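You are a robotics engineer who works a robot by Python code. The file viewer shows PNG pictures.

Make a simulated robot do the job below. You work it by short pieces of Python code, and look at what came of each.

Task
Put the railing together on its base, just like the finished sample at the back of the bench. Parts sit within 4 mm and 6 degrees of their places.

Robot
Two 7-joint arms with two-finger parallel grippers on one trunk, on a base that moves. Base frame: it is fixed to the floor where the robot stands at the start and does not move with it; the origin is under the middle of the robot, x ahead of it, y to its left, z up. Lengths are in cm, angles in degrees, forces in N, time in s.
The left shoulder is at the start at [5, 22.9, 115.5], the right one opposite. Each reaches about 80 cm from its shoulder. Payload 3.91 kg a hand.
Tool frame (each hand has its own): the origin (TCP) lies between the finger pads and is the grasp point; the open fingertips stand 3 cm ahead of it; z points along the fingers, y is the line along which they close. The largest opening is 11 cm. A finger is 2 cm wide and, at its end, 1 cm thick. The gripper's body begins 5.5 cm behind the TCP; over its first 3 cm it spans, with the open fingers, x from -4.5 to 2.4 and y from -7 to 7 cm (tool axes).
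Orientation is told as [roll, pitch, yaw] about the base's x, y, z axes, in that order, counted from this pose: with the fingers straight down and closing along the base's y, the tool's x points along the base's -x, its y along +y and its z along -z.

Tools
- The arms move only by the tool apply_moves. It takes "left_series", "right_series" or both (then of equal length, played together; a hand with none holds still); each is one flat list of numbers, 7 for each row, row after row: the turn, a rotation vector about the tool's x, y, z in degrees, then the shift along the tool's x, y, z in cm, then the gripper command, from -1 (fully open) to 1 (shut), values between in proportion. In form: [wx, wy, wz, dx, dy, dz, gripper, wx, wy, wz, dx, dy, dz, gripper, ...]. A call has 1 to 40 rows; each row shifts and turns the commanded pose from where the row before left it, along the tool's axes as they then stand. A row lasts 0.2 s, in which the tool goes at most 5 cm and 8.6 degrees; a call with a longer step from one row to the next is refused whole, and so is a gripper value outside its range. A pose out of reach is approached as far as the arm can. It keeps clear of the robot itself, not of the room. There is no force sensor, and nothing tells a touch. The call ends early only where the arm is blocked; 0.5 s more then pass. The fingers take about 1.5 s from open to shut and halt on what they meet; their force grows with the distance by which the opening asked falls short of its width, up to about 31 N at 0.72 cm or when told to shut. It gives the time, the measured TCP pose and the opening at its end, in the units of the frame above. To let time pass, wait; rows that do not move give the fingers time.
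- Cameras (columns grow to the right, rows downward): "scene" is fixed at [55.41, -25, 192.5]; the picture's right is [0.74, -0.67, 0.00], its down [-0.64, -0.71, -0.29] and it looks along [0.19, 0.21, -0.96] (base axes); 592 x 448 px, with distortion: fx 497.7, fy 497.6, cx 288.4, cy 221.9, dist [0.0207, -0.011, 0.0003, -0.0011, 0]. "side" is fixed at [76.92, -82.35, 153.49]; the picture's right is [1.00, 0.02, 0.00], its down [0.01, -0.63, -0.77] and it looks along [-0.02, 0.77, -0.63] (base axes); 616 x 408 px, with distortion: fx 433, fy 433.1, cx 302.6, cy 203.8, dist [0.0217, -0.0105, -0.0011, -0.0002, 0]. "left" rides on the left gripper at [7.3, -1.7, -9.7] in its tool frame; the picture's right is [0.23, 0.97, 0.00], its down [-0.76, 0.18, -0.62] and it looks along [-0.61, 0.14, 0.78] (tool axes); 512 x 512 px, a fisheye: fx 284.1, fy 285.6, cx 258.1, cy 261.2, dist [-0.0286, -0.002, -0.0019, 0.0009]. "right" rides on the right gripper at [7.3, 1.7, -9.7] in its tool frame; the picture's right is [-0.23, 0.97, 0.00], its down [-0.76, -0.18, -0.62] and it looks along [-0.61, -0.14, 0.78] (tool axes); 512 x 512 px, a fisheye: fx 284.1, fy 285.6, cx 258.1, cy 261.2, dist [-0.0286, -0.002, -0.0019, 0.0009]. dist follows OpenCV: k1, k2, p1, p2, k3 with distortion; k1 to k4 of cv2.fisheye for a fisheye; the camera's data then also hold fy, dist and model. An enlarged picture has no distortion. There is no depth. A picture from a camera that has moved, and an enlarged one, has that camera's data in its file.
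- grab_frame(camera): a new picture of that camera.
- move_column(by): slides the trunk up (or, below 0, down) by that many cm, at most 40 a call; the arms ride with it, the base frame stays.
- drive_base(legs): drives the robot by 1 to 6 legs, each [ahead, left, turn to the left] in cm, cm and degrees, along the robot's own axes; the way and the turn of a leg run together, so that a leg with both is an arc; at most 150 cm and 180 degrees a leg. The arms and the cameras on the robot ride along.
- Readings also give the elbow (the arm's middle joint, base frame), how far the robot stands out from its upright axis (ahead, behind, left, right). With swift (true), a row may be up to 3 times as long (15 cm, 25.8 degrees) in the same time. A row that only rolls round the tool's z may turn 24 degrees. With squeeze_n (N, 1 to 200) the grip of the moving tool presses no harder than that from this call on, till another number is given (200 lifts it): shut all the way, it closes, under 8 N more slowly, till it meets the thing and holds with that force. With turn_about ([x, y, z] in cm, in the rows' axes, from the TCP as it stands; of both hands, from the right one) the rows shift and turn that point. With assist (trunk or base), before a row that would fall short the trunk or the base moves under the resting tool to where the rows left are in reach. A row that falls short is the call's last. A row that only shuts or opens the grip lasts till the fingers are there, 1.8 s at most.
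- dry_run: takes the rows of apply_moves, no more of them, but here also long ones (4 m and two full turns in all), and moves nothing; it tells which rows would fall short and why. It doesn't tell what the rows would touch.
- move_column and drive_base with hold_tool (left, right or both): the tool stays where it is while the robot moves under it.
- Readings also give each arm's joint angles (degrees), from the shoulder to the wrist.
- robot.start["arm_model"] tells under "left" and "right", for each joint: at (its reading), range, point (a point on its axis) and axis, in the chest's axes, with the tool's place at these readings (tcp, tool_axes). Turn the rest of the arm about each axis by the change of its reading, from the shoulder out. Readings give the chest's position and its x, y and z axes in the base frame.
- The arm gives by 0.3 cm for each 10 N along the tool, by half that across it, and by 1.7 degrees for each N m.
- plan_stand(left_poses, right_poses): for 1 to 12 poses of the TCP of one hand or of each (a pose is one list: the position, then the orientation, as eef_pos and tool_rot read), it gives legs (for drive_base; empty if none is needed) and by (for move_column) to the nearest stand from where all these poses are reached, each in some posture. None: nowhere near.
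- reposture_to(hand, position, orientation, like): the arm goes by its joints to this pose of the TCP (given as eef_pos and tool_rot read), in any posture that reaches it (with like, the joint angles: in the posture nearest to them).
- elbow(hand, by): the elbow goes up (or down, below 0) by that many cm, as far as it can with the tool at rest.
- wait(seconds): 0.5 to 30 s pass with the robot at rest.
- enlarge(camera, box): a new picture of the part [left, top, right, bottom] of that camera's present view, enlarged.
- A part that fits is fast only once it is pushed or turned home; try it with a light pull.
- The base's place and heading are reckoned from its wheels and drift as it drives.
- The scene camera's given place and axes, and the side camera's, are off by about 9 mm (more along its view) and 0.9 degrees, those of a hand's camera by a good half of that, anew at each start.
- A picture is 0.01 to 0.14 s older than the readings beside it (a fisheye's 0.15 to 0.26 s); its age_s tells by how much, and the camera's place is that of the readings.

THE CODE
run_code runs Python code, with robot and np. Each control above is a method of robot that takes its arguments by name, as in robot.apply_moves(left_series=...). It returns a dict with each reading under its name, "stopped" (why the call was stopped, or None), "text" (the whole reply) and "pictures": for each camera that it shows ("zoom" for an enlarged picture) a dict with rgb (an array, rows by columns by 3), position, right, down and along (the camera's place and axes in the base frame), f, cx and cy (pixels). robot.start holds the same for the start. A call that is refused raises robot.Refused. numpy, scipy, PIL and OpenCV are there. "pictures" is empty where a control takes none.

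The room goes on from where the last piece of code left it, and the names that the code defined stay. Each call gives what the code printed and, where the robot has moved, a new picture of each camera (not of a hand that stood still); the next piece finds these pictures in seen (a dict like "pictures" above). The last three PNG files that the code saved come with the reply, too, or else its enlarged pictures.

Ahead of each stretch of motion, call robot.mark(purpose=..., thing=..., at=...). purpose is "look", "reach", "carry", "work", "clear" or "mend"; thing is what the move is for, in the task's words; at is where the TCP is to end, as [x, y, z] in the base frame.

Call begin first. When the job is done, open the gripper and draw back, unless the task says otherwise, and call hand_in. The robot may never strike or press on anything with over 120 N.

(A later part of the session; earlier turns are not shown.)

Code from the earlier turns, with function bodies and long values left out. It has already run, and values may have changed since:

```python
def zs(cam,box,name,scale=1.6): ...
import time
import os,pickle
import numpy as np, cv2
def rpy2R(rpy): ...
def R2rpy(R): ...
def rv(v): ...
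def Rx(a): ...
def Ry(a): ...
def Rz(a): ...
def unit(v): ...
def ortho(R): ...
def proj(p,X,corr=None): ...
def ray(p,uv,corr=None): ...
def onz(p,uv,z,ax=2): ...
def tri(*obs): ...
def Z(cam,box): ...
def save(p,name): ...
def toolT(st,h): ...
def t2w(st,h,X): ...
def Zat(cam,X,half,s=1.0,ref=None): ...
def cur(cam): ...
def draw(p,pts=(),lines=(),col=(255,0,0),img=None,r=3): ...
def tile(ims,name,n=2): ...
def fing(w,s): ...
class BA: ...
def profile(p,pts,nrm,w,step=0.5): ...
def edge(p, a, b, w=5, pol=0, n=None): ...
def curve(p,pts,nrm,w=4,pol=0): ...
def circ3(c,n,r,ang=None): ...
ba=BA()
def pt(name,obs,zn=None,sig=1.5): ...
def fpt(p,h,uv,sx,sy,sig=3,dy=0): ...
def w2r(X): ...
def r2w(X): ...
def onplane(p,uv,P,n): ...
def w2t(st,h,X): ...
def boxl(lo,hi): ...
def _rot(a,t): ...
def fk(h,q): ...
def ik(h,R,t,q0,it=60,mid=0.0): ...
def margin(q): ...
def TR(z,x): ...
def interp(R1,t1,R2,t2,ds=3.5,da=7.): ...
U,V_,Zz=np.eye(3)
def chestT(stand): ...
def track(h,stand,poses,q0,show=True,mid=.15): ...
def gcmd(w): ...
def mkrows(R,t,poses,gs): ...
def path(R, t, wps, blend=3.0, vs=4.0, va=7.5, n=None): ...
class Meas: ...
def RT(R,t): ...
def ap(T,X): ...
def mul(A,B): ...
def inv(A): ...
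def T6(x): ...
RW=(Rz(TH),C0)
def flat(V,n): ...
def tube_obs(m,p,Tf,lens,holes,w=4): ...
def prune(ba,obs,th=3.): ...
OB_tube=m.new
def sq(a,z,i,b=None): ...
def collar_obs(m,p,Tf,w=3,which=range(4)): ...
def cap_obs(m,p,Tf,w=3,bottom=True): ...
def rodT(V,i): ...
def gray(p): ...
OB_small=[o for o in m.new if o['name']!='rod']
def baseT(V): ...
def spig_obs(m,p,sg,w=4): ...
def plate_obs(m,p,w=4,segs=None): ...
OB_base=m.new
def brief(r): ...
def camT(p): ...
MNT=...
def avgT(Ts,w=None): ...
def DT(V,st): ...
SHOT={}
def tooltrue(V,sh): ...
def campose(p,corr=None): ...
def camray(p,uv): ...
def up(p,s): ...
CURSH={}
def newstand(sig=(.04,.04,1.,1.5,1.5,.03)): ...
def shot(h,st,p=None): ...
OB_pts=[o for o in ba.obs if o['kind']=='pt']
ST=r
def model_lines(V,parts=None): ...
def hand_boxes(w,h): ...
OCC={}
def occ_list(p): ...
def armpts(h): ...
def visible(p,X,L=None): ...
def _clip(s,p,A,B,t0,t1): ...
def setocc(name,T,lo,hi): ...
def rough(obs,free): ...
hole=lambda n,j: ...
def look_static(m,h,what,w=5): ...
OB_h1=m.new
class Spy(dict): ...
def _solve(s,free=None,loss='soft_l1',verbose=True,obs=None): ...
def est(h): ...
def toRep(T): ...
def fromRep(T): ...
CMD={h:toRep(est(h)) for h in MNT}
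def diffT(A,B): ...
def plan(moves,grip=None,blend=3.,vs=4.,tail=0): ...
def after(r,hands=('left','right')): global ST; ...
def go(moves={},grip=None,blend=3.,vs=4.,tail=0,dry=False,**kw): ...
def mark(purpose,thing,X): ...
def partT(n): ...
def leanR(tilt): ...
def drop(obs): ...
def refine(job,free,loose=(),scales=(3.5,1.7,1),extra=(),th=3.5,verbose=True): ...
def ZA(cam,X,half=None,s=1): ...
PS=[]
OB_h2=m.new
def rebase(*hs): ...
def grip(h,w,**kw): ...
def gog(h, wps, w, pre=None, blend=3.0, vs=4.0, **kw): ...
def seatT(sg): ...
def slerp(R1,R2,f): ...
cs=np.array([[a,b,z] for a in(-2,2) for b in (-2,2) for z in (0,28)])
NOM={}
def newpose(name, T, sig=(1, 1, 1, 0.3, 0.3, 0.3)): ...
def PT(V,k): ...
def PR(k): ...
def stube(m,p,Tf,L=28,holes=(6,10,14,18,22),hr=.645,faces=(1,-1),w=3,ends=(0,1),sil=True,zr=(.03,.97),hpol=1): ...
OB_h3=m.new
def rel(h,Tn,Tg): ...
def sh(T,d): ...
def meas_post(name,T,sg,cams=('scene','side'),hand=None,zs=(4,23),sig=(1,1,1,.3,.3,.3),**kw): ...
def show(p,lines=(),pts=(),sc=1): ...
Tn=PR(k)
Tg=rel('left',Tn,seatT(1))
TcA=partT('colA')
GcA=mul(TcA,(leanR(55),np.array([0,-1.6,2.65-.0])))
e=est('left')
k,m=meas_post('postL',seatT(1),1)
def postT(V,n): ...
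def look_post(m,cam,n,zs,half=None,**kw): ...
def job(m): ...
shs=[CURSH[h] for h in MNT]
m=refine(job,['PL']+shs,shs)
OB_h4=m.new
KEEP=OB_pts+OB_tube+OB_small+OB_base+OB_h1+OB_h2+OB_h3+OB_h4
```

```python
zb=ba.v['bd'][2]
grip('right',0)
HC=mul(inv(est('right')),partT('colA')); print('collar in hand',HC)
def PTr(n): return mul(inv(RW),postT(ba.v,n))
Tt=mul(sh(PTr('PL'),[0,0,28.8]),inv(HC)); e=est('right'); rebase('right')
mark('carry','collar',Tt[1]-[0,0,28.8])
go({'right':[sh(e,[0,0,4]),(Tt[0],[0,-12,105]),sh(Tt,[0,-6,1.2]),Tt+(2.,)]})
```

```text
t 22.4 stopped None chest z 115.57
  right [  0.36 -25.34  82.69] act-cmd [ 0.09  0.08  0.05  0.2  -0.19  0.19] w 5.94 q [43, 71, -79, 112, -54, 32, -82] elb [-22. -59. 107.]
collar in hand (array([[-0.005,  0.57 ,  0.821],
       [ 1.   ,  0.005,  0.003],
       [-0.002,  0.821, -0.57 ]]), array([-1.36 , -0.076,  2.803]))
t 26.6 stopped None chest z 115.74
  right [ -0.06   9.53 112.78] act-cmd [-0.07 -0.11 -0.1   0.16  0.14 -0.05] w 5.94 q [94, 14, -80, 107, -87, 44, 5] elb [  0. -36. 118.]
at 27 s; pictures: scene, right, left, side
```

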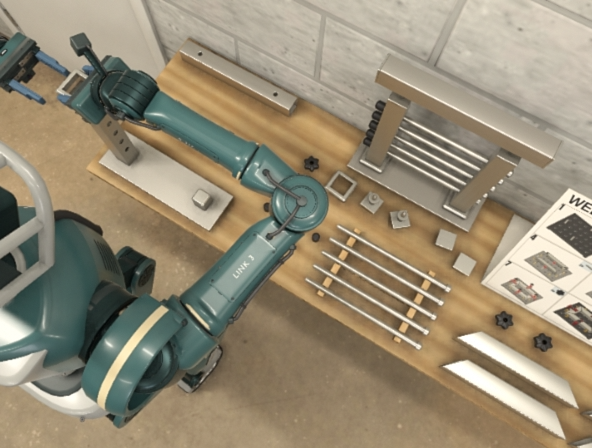

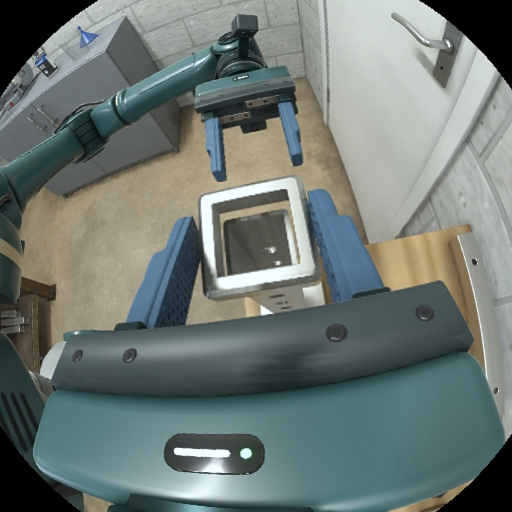

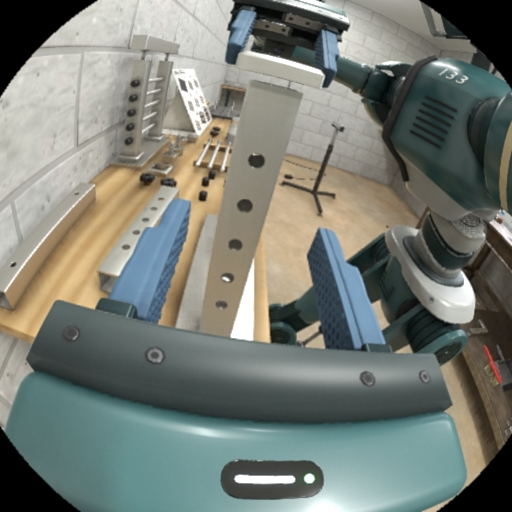

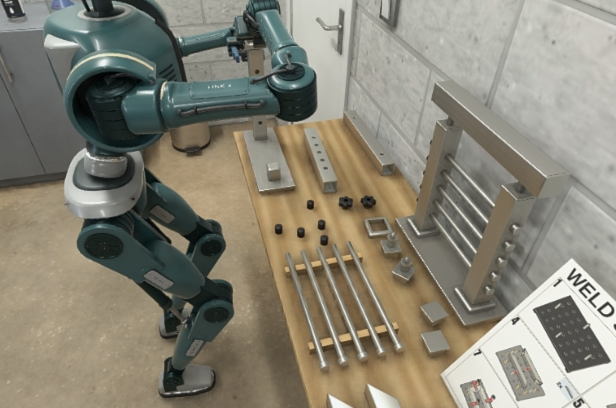

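```python
shot('left',ST); CT=mul(tooltrue(ba.v,CURSH['right']),HC); PL=postT(ba.v,'PL')
pr=ZA('right',ap(CT,[0,0,.5]),70,2); pl_=ZA('left',ap(CT,[0,0,0]),60,2)
def collar_lines(T): return [ap(T,sq(a,z,i)) for a,z in [(2.08,1.39),(2.08,0),(3,0)] for i in range(4)]
def top_lines(T,z=28): return [ap(T,sq(a,z,i)) for a in (2,1.73) for i in range(4)]
tile([draw(p,lines=top_lines(PL),col=(0,255,0),img=draw(p,lines=collar_lines(CT))) for p in (pr,pl_)],'a.png')
tile([pr['rgb'],pl_['rgb']],'b.png')
```

```text
at 27 s; pictures: none, as the robot has not moved
```

View /workdir/runs/start0/a.png

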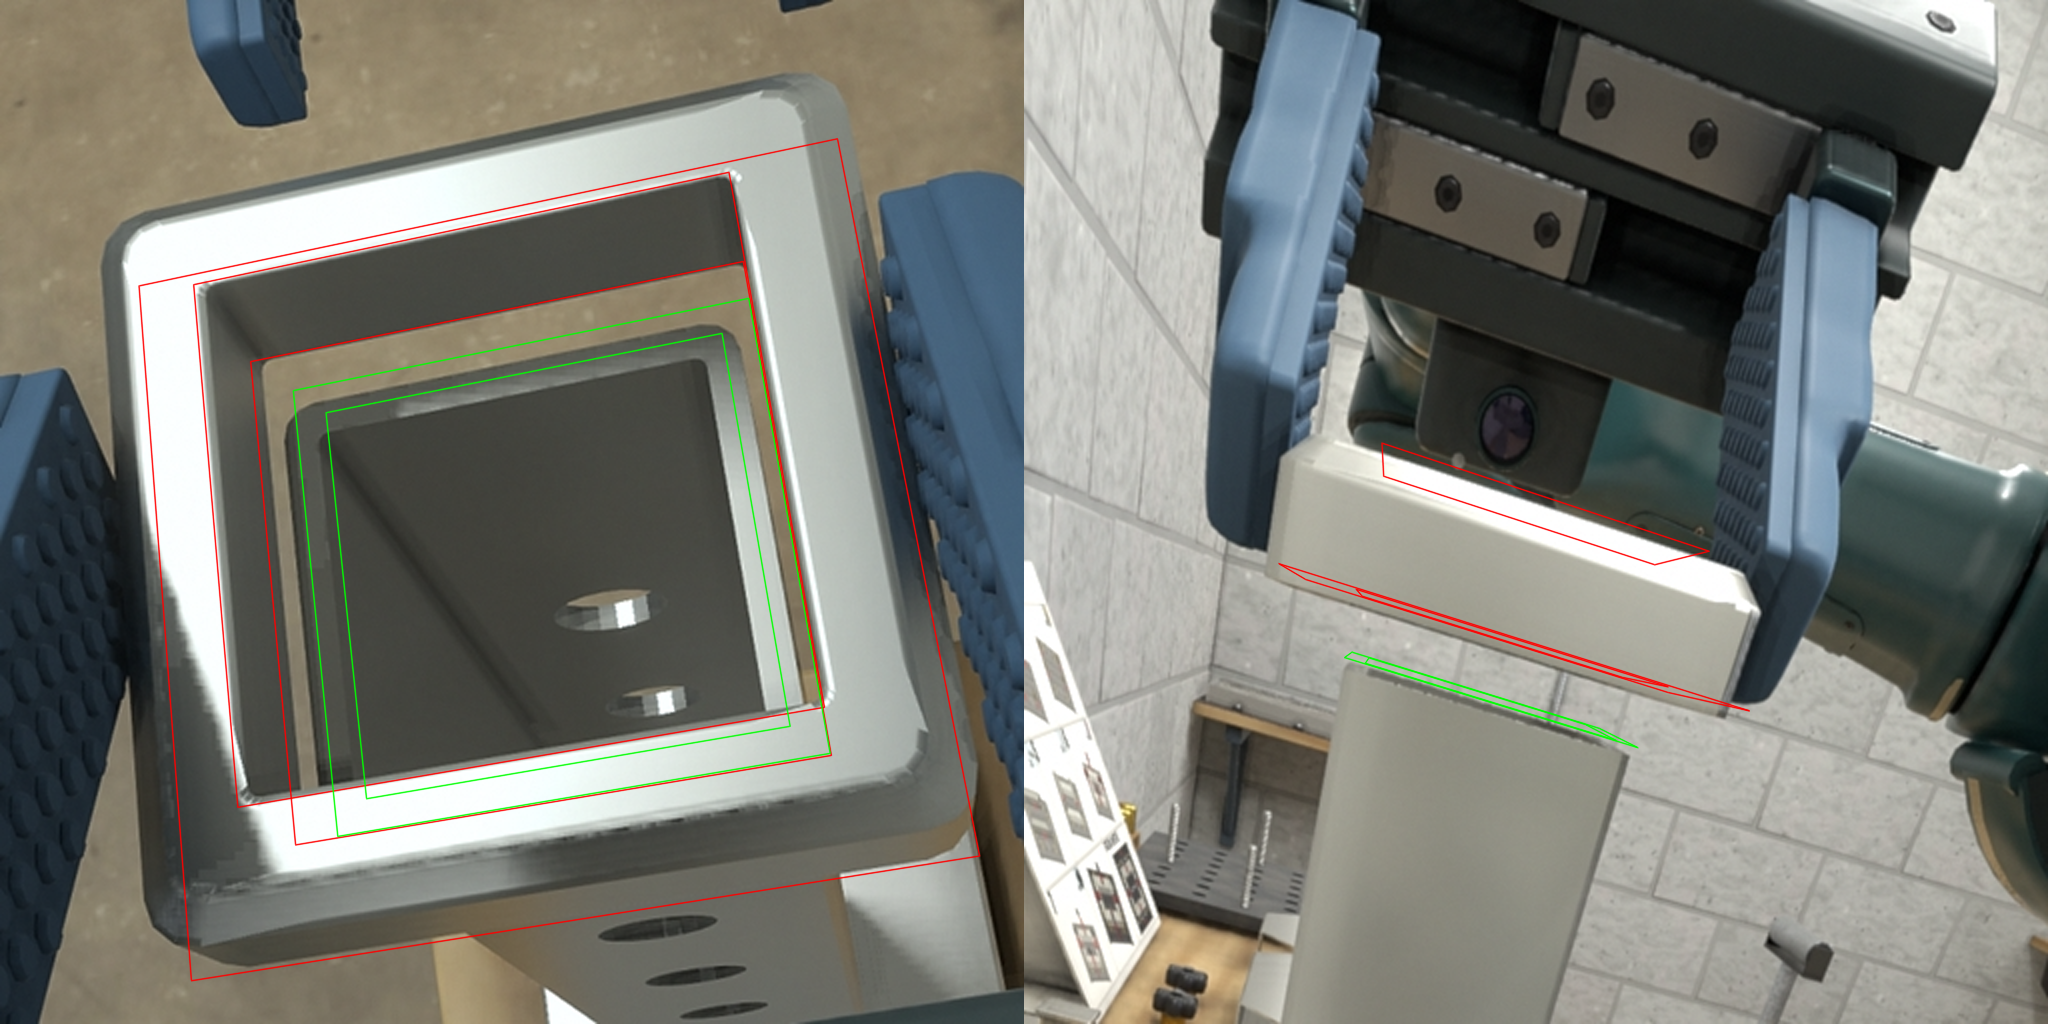

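```python
print(os.getcwd(), pr['rgb'].shape, os.path.getmtime('a.png')-time.time()); tile([draw(p,lines=top_lines(PL),col=(0,255,0),img=draw(p,lines=collar_lines(CT))) for p in (pr,pl_)],'c.png')
```

```text
/workdir/runs/start0 (1024, 1024, 3) -14.382156372070312
at 27 s; pictures: none, as the robot has not moved
```

```python
def occ_collar(name,T):
    for i in range(4): setocc(name+str(i),mul(T,(Rz(90*i),np.zeros(3))),(2.16,-2.9,0.02),(2.9,2.9,1.3))
def post_top(m,p,Tf,w=3,L=28):
    for i in range(4):
        m.line(p,lambda V,i=i:ap(Tf(V),sq(2-V['tube'][1],L,i,1.45)),'topin%d'%i,w=w,t0=0,t1=1,px=1.2)
        m.line(p,lambda V,i=i:ap(Tf(V),sq(2.0,L,i,1.55)),'topout%d'%i,w=w,t0=0,t1=1,px=1.2)
def collar_full(m,p,Tf,w=3,top=True):
    cam=ap(inv(Tf(m.ba.v)),campose(p)[1])
    for i in range(4):
        d=Rz(90*i)[:,0]@cam
        if cam[2]>3:
            m.line(p,lambda V,i=i:ap(Tf(V),sq(V['col'][0],V['col'][1],i,1.8)),'colin%d'%i,w=w,t0=0,t1=1,px=1.5)
            if d<1.2: m.line(p,lambda V,i=i:ap(Tf(V),sq(V['col'][0],0,i,1.8)),'colinb%d'%i,w=w,t0=0,t1=1,px=1.2)
        if d>4: m.line(p,lambda V,i=i:ap(Tf(V),sq(2.97,0,i,2.5)),'coloutb%d'%i,w=w,t0=0,t1=1,px=1.5)
def inhand(name,h,H,sig):
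    k=name+'_%d'%len(NOM); NOM[k]=H; ba.add(k,np.zeros(6),np.array(sig,float)); return k
def HT(V,k,shn): return mul(tooltrue(V,shn),PT(V,k))
kc=inhand('colH','right',HC,(.3,.3,.3,.08,.08,.08)); sr=CURSH['right']; sl=CURSH['left']
pr1=ZA('right',ap(CT,[0,0,.5]),70)
rough([(pr1,(318/2-.25,430/2-.25),ap(PL,[-1.72,1.72,28])),(pr1,(705/2-.25,356/2-.25),ap(PL,[1.72,1.72,28]))],[]) if False else None
def job(m):
    occ_collar('col',HT(ba.v,kc,sr))
    collar_full(m,pr1,lambda V:HT(V,kc,sr)); post_top(m,pr1,lambda V:postT(V,'PL'),w=4); PS[:]=[pr1]
    PS.extend(look_post(m,'right','PL',[20],ends=()))
    p=ZA('left',ap(CT,[0,0,0]),60); collar_full(m,p,lambda V:HT(V,kc,sr)); stube(m,p,lambda V:postT(V,'PL')); PS.append(p)
    look_post(m,'left','PL',[12],60); look_static(m,'left',['post1:0'],3)
    p=ZA('scene',ap(CT,[0,0,0])); collar_full(m,p,lambda V:HT(V,kc,sr)); PS.append(p)
# coarse start from the two far inner corners of the post
old=ba.pr[sr]; ba.pr[sr]=(old[0],np.array([.05,.05,.05,.3,.3,.3]))
rough([(pr1,(158.8,214.8),ap(PL,[-1.72,1.72,28])),(pr1,(352.3,177.8),ap(PL,[1.72,1.72,28]))],[sr]); ba.pr[sr]=old
m=refine(job,[kc,sr,sl],[sr,sl],scales=(2,1.4,1)); ba.show(kc,sr,sl); tile([m.img(p) for p in PS],'a.png',2)
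print('collar - post top',diffT(sh(PTr('PL'),[0,0,28]),mul(inv(RW),HT(ba.v,kc,sr))))
```

```text
cost 0.6 n 4 it 2
s17r [-0.     0.    -0.     0.128  0.129  0.043] +- [0.05  0.05  0.05  0.148 0.077 0.242]
cost 67.9 n 158 it 0
colH_6 [ 0.08  -0.017  0.031  0.023  0.032 -0.102] +- [0.249 0.245 0.172 0.012 0.015 0.032]
s17r [-0.092 -0.243 -0.08   0.136  0.127  0.064] +- [0.106 0.124 0.102 0.02  0.011 0.032]
s18l [-0.093  0.016  0.034  0.106 -0.024 -0.118] +- [0.039 0.035 0.038 0.015 0.011 0.019]
collar - post top [ 0.08   0.045  0.666 -0.004  0.    -0.051]
at 27 s; pictures: a.png
```

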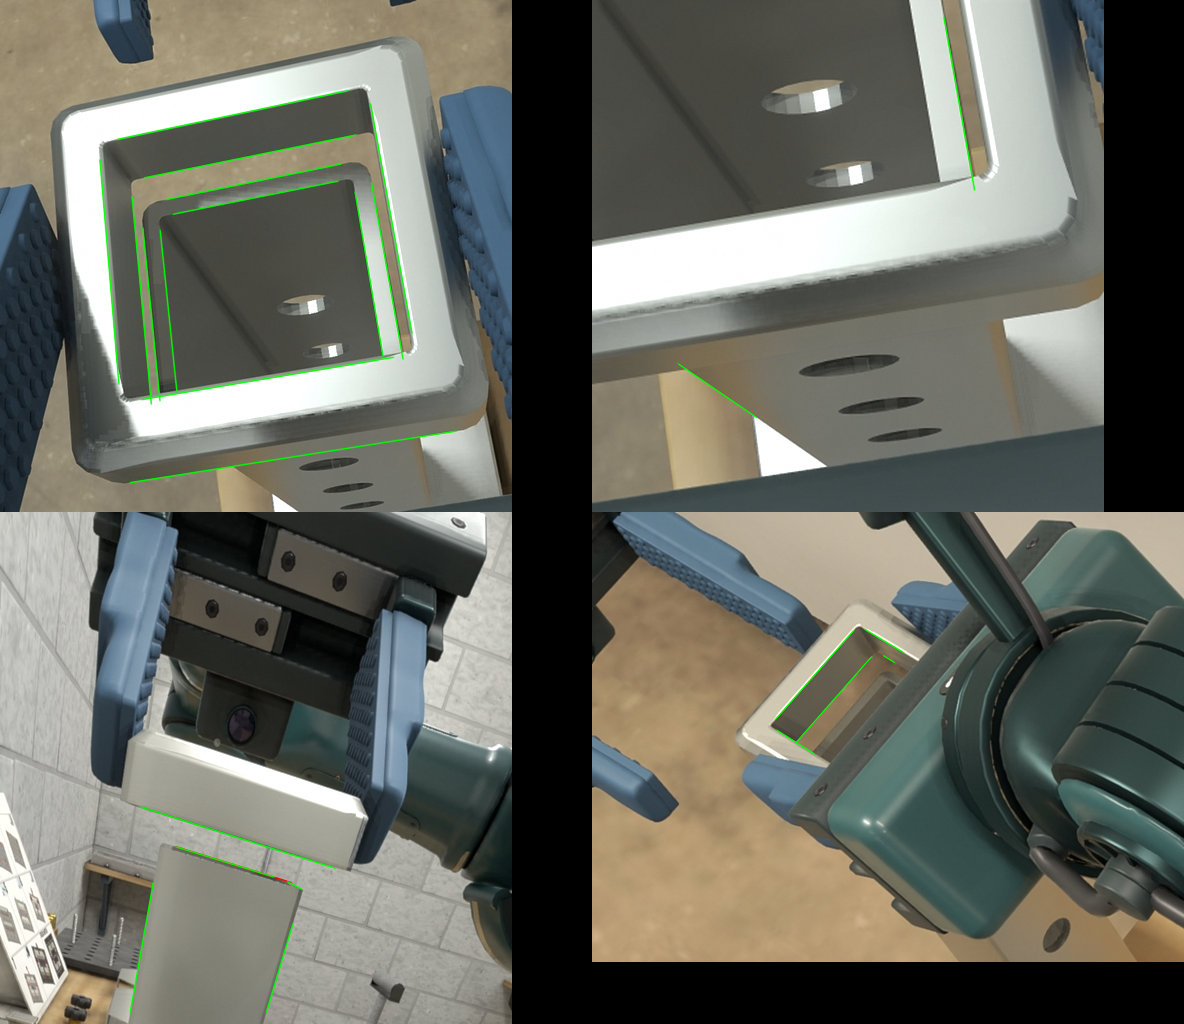

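```python
Tn=mul(inv(RW),HT(ba.v,kc,sr)); Tg=rel('right',Tn,PTr('PL'))
go({'right':[sh(Tg,[0,0,28.4])+(.3,),sh(Tg,[0,0,26.3])+(.6,)]},blend=.2)
def meas_collar(pn,z,kc):
    sr=CURSH['right']; CT=HT(ba.v,kc,sr); p1=ZA('right',ap(CT,[0,0,.5]),70); k2=inhand('colH','right',PT(ba.v,kc),(.5,.5,.5,.08,.08,.08))
    def job(m):
        occ_collar('col',HT(ba.v,k2,sr)); collar_full(m,p1,lambda V:HT(V,k2,sr)); post_top(m,p1,lambda V:postT(V,pn),w=4); PS[:]=[p1]
    m=refine(job,[k2,sr],[sr],scales=(3,1.5,1)); ba.show(k2,sr)
    print('collar - post',diffT(PTr(pn),mul(inv(RW),HT(ba.v,k2,sr)))); return k2,m
k2,m=meas_collar('PL',26.3,kc); tile([m.img(PS[0]),ZA('left',ap(PL,[0,0,27]),60)['rgb']],'a.png')
```

```text
t 28.1 stopped None chest z 115.74
  right [ -0.01   9.57 110.31] act-cmd [ 0.06 -0.02 -0.2   0.16  0.09 -0.15] w 5.94 q [92, 15, -82, 108, -90, 43, 5] elb [  0. -36. 117.]
cost 18.8 n 26 it 2
dropped ['colinb2']
colH_7 [ 0.347 -0.046 -0.063  0.043 -0.012  0.083] +- [0.411 0.457 0.215 0.016 0.018 0.044]
s19r [ 0.009  0.02  -0.002  0.238 -0.007 -0.211] +- [0.133 0.145 0.131 0.021 0.01  0.03 ]
collar - post [ 0.036 -0.08  26.537  0.613  0.035 -0.123]
at 28 s; pictures: scene, right, side, a.png
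```

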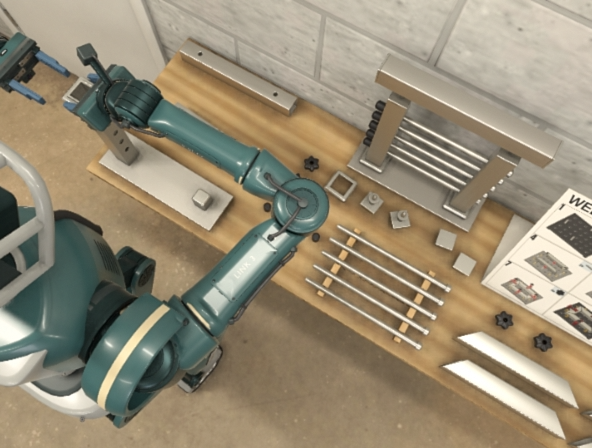

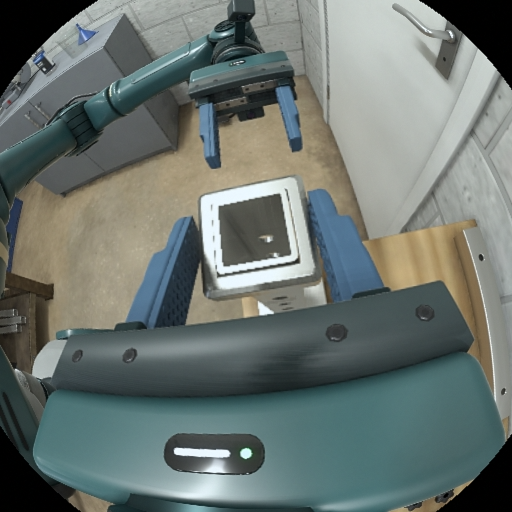

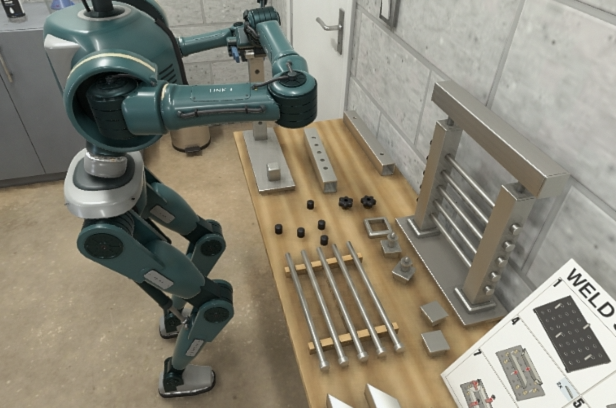

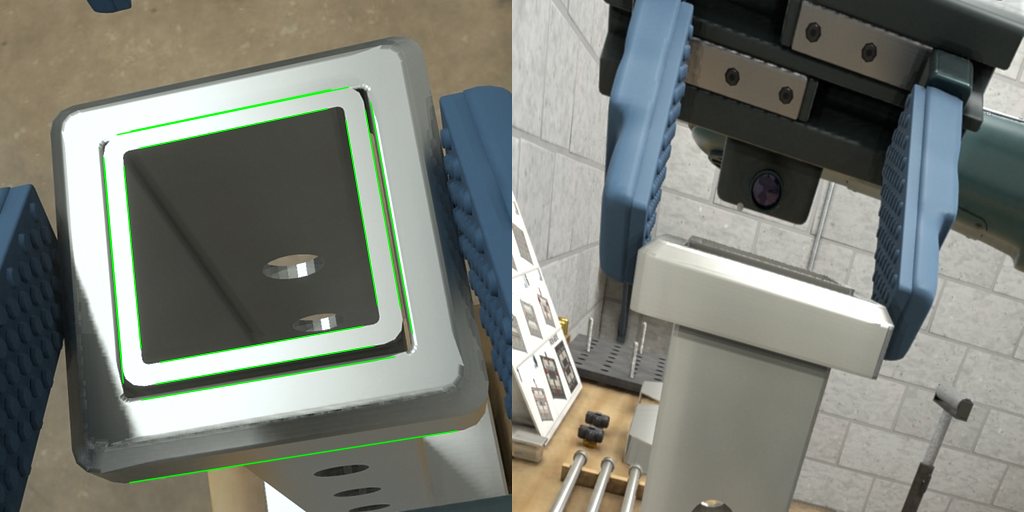

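```python
drop(m.new)
for i in range(4): OCC.pop('col%d'%i,None)
go({'right':[sh(Tg,[0,0,3])+(2.8,),sh(Tg,[0,0,.1])+(1.,)]},blend=.2)
p=ZA('right',ap(PL,[0,0,1]),90); tile([p['rgb'],ZA('scene',ap(PL,[0,0,1]))['rgb'],ZA('side',ap(PL,[0,0,1]))['rgb']],'a.png',3)
```

```text
t 31.1 stopped None chest z 115.21
  right [-0.08  9.48 84.14] act-cmd [-0.01 -0.12 -0.17  0.08  0.06 -0.13] w 5.94 q [67, 13, -102, 96, -112, 21, -4] elb [ -2. -35. 103.]
at 31 s; pictures: scene, right, side, a.png
```

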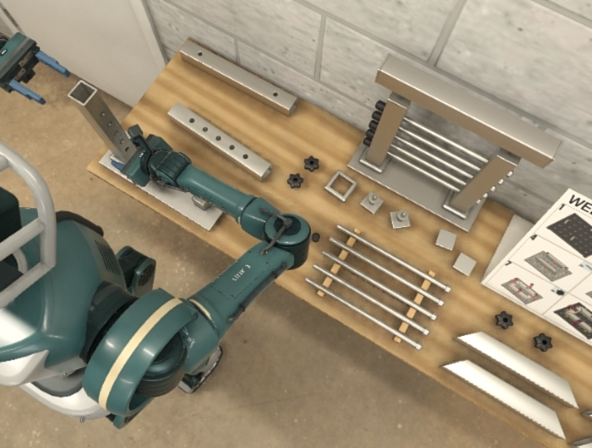

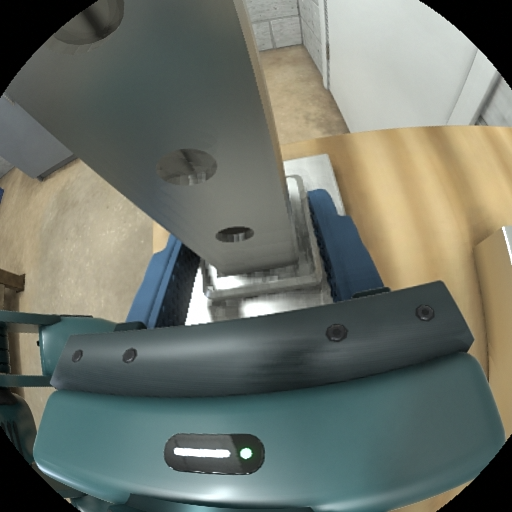

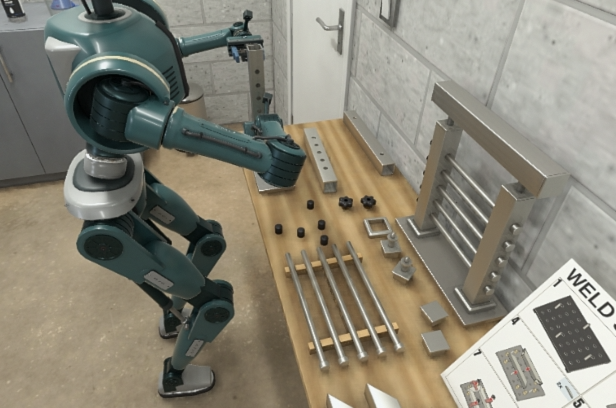

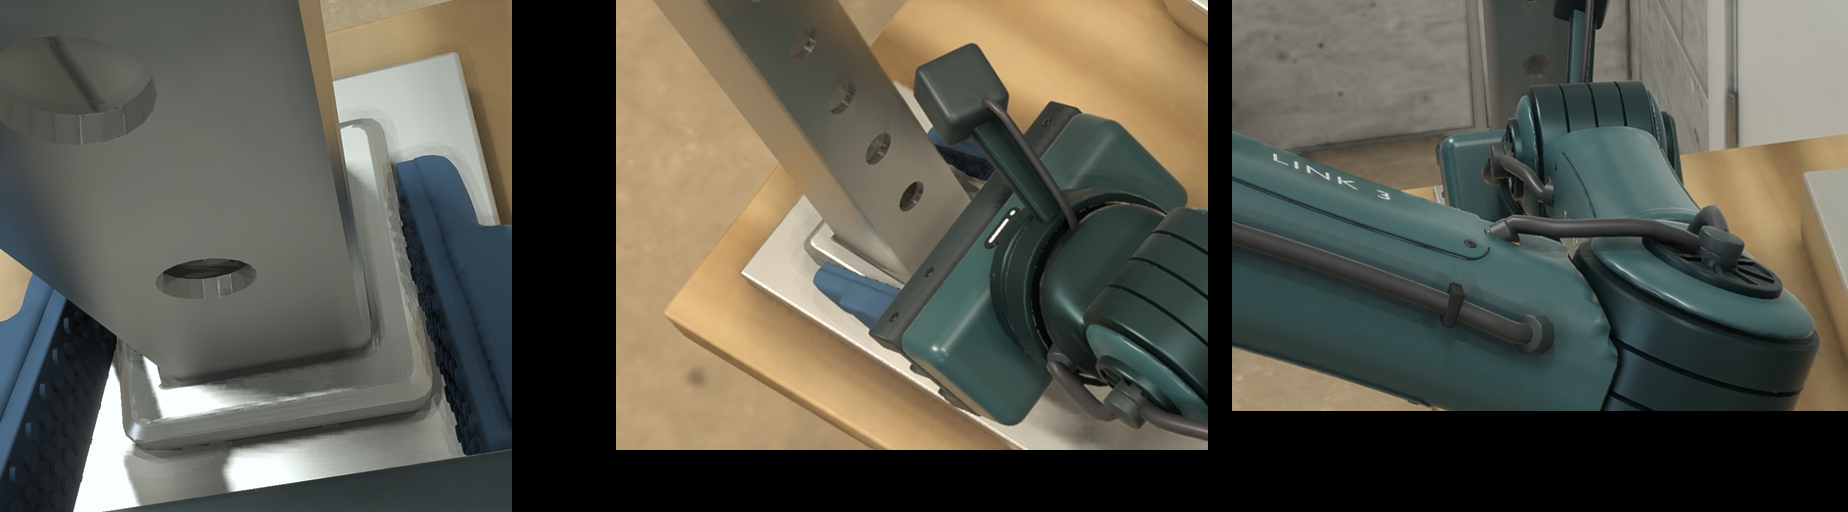

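```python
mark('clear','collar',est('right')[1]+[0,-6,5])
gog('right',[sh(Tg,[0,0,-.03])+(1.,)],7.4)
rebase('right'); e=est('right')
Tp1=partT('post1'); G1=mul(Tp1,(TR(-Zz,V_),np.array([0,0,3.35])))
mark('reach','right post',G1[1])
go({'right':[sh(e,[0,-5,4]),(slerp(e[0],G1[0],.4),[6,-3,91.5]),sh(G1,[0,0,7]),sh(G1,[0,0,4.2])+(2.5,)]},{'right':(6.2,.4)})
def job(m):
    PS[:]=look_static(m,'right',['post1:8','post1:-3','rail:11'],4)+look_post(m,'right','PL',[4],60,ends=())
sr=CURSH['right']; m=refine(job,[sr],[sr]); ba.show(sr); tile([m.img(p) for p in PS],'a.png'); OB_h5=m.new
print(diffT(est('right'),G1))
```

```text
t 32.0 stopped None chest z 115.21
  right [-0.05  9.49 84.  ] act-cmd [ 0.02 -0.11 -0.19  0.14  0.05 -0.1 ] w 7.42 q [67, 13, -102, 96, -112, 21, -4] elb [ -2. -35. 103.]
t 34.8 stopped None chest z 115.37
  right [14.39 -5.49 87.67] act-cmd [-0.13 -0.09  0.15 -0.1  -0.19  0.05] w 6.21 q [92, 4, -110, 72, -82, 72, -21] elb [  1. -31. 116.]
cost 12.7 n 48 it 0
s22r [ 0.104 -0.174  0.14   0.151  0.007 -0.191] +- [0.102 0.101 0.036 0.011 0.009 0.016]
[ 0.111 -0.061 -4.536  0.268  0.076  0.091]
at 35 s; pictures: scene, right, side, a.png
```

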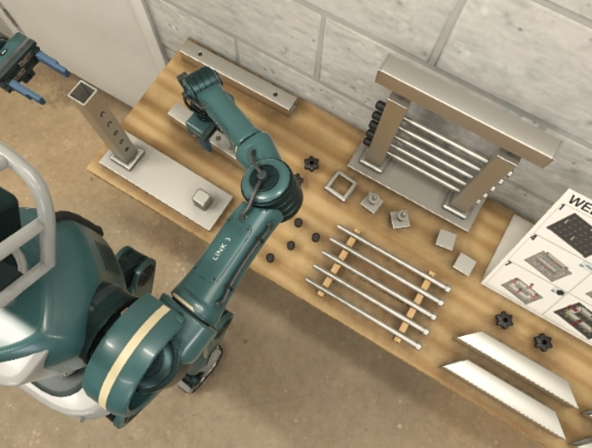

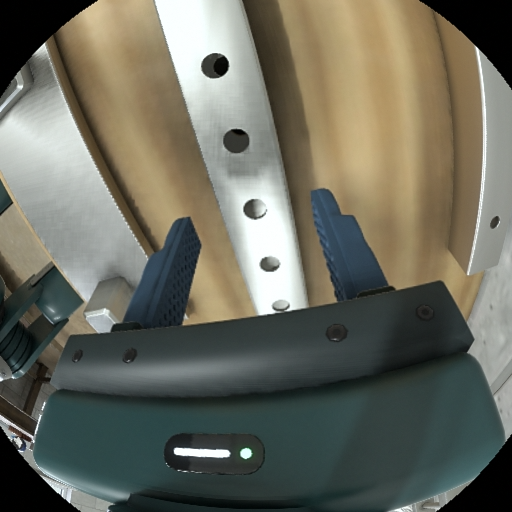

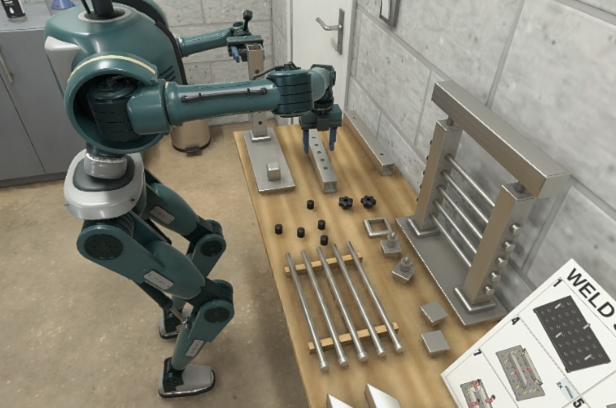

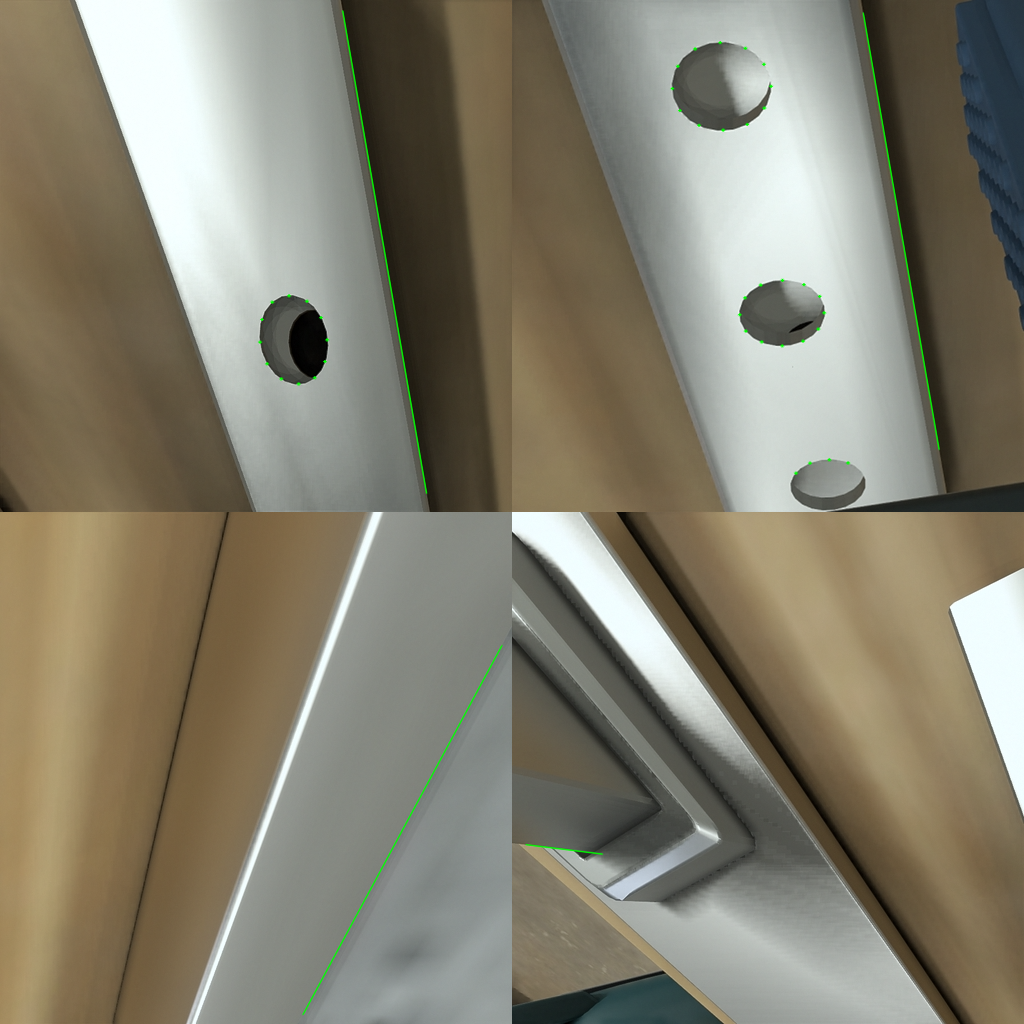

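```python
rebase('right')
gog('right',[G1+(2.,)],0)
OCC.pop('post1'); OCC.pop('sp1')
HR=(np.stack([np.cross([0,0,1],[1,0,0]),[0,0,1],[1,0,0]],1).astype(float),np.array([-14,0,1.35]))
Tt=mul(seatT(-1),inv(HR)); e=fromRep(CMD['right'])
wps=[(e[0],e[1]+[0,0,6]),(slerp(e[0],Tt[0],.45),[10,-9,100]),(Tt[0],Tt[1]+[0,0,8.5]),(Tt[0],Tt[1]+[0,0,5.2],2.5)]
pl=plan({'right':wps})
for T in pl['right'][1]:
    X=ap(mul(fromRep(T),HR),cs); print(X[X[:,2].argmin()].round(1),X[X[:,1].argmax()].round(1))
mark('carry','right post',Tt[1])
go({'right':wps})
```

```text
t 36.6 stopped None chest z 115.37
  right [14.55 -5.51 83.19] act-cmd [ 0.03 -0.11 -0.13  0.14 -0.05  0.01] w 3.99 q [87, 3, -112, 68, -84, 68, -23] elb [  1. -30. 113.]
[ 11.7 -19.3  81.7] [13.3  8.7 85.7]
[ 15.6 -19.5  85.4] [13.2  8.7 85.8]
[ 14.9 -19.6  86.2] [12.4  8.3 90. ]
[ 14.2 -19.5  86.4] [11.5  7.7 93.7]
[ 13.4 -19.1  86.8] [10.7  6.9 97.4]
[ 12.7 -18.6  87.3] [  9.8   5.9 101.1]
[ 12.  -17.9  87.9] [  8.9   4.6 104.7]
[ 10.9 -17.   88.1] [  7.7   3.2 107.6]
[  9.5 -15.9  87.8] [  6.2   1.7 109.7]
[  8.1 -14.7  87.7] [  4.6   0.  111.6]
[  6.7 -13.4  87.8] [  3.1  -1.8 113.4]
[  5.3 -12.   88.2] [  1.5  -3.8 115. ]
[  3.9 -10.7  88.7] [  0.   -5.9 116.3]
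[ 2.4 -9.3 89.4] [  2.5  -8.1 117.4]
[ 1.9 -8.9 87.4] [  1.9  -8.9 115.4]
[ -2.  -12.9  86.6] [  1.9  -8.9 114.6]
t 40.4 stopped None chest z 115.51
  right [  0.03 -12.32 100.34] act-cmd [ 0.08 -0.1  -0.23 -0.37  0.03  0.18] w 3.99 q [39, 57, -60, 120, -29, 35, -91] elb [-18. -55. 102.]
at 40 s; pictures: scene, right, side
```

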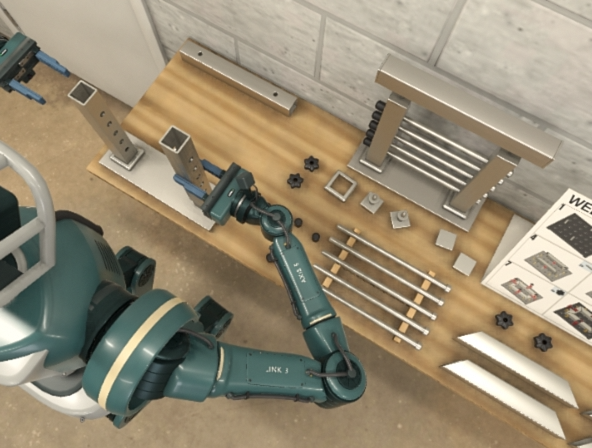

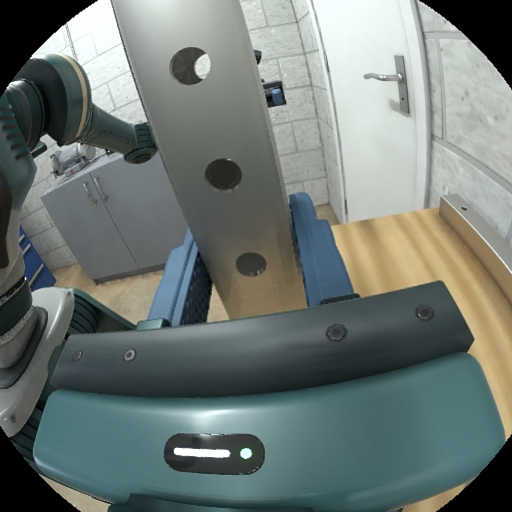

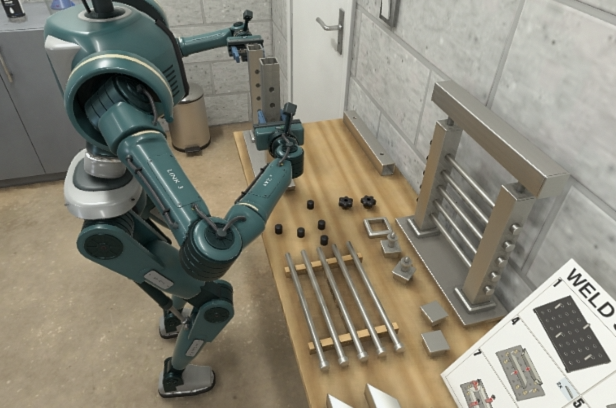

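```python
sr=CURSH['right']; kh=inhand('postH','right',HR,(.4,.4,.4,.15,.15,.15)); Tf=lambda V:HT(V,kh,sr)
def job(m):
    PS[:]=[]; T=Tf(ba.v)
    for c,zs in [('scene',(2,23)),('side',(23,))]:
        for z in zs: p=ZA(c,ap(T,[0,0,z])); stube(m,p,Tf); PS.append(p)
    p=ZA('right',ap(T,[0,-2,18]),110); stube(m,p,Tf); PS.append(p)
    PS.extend(look_static(m,'right',['rail:11'],3))
    PS.extend(look_post(m,'scene','PL',[23]))
m=refine(job,[kh,sr],[sr],scales=(2.5,1.5,1)); ba.show(kh,sr); tile([m.img(p) for p in PS],'a.png',3); OB_h6=m.new
Tn=mul(inv(RW),Tf(ba.v)); print('post - seat',diffT(seatT(-1),Tn))
```

```text
cost 130.6 n 260 it 2
postH_8 [ 0.001 -0.086 -0.147 -0.017 -0.166 -0.038] +- [0.098 0.066 0.184 0.021 0.031 0.01 ]
s24r [ 0.013  0.013  0.122  0.159 -0.033 -0.105] +- [0.078 0.085 0.061 0.02  0.011 0.022]
post - seat [-0.013 -0.459  5.087 -0.354  0.064  0.046]
at 40 s; pictures: a.png
```

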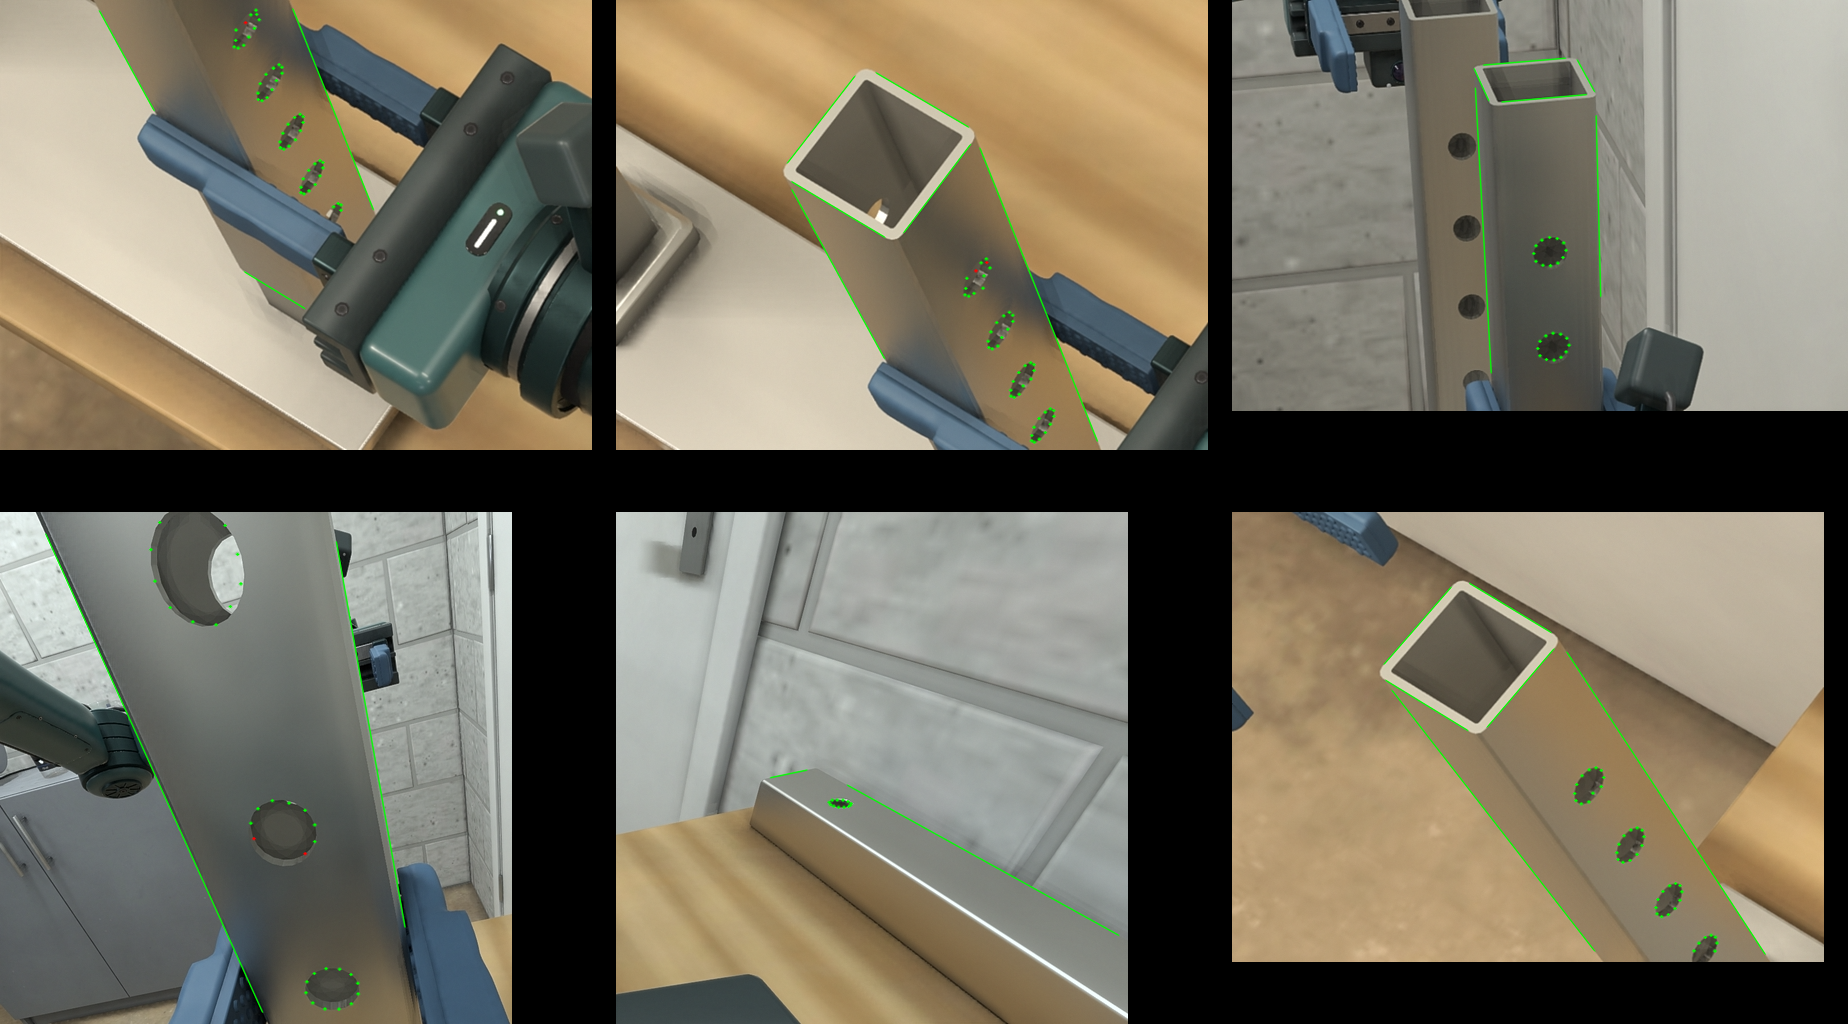

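```python
Tg=rel('right',Tn,seatT(-1)); mark('work','right post',Tg[1])
go({'right':[sh(Tg,[0,0,4.65])+(.4,),sh(Tg,[0,0,-.3])+(.9,)]},blend=.3,tail=1)
k,m=meas_post('postR',seatT(-1),-1); drop(m.new); tile([m.img(p) for p in PS],'a.png',2)
```

```text
t 42.6 stopped None chest z 115.52
  right [  0.03 -11.93  95.36] act-cmd [ 0.08 -0.08  0.19 -0.24 -0.02  0.16] w 3.99 q [32, 53, -60, 114, -30, 38, -99] elb [-19. -54.  99.]
cost 81.2 n 175 it 0
postR - seat [ 0.019  0.001  0.099 -0.142 -0.066  0.048]
at 43 s; pictures: scene, right, side, a.png
```

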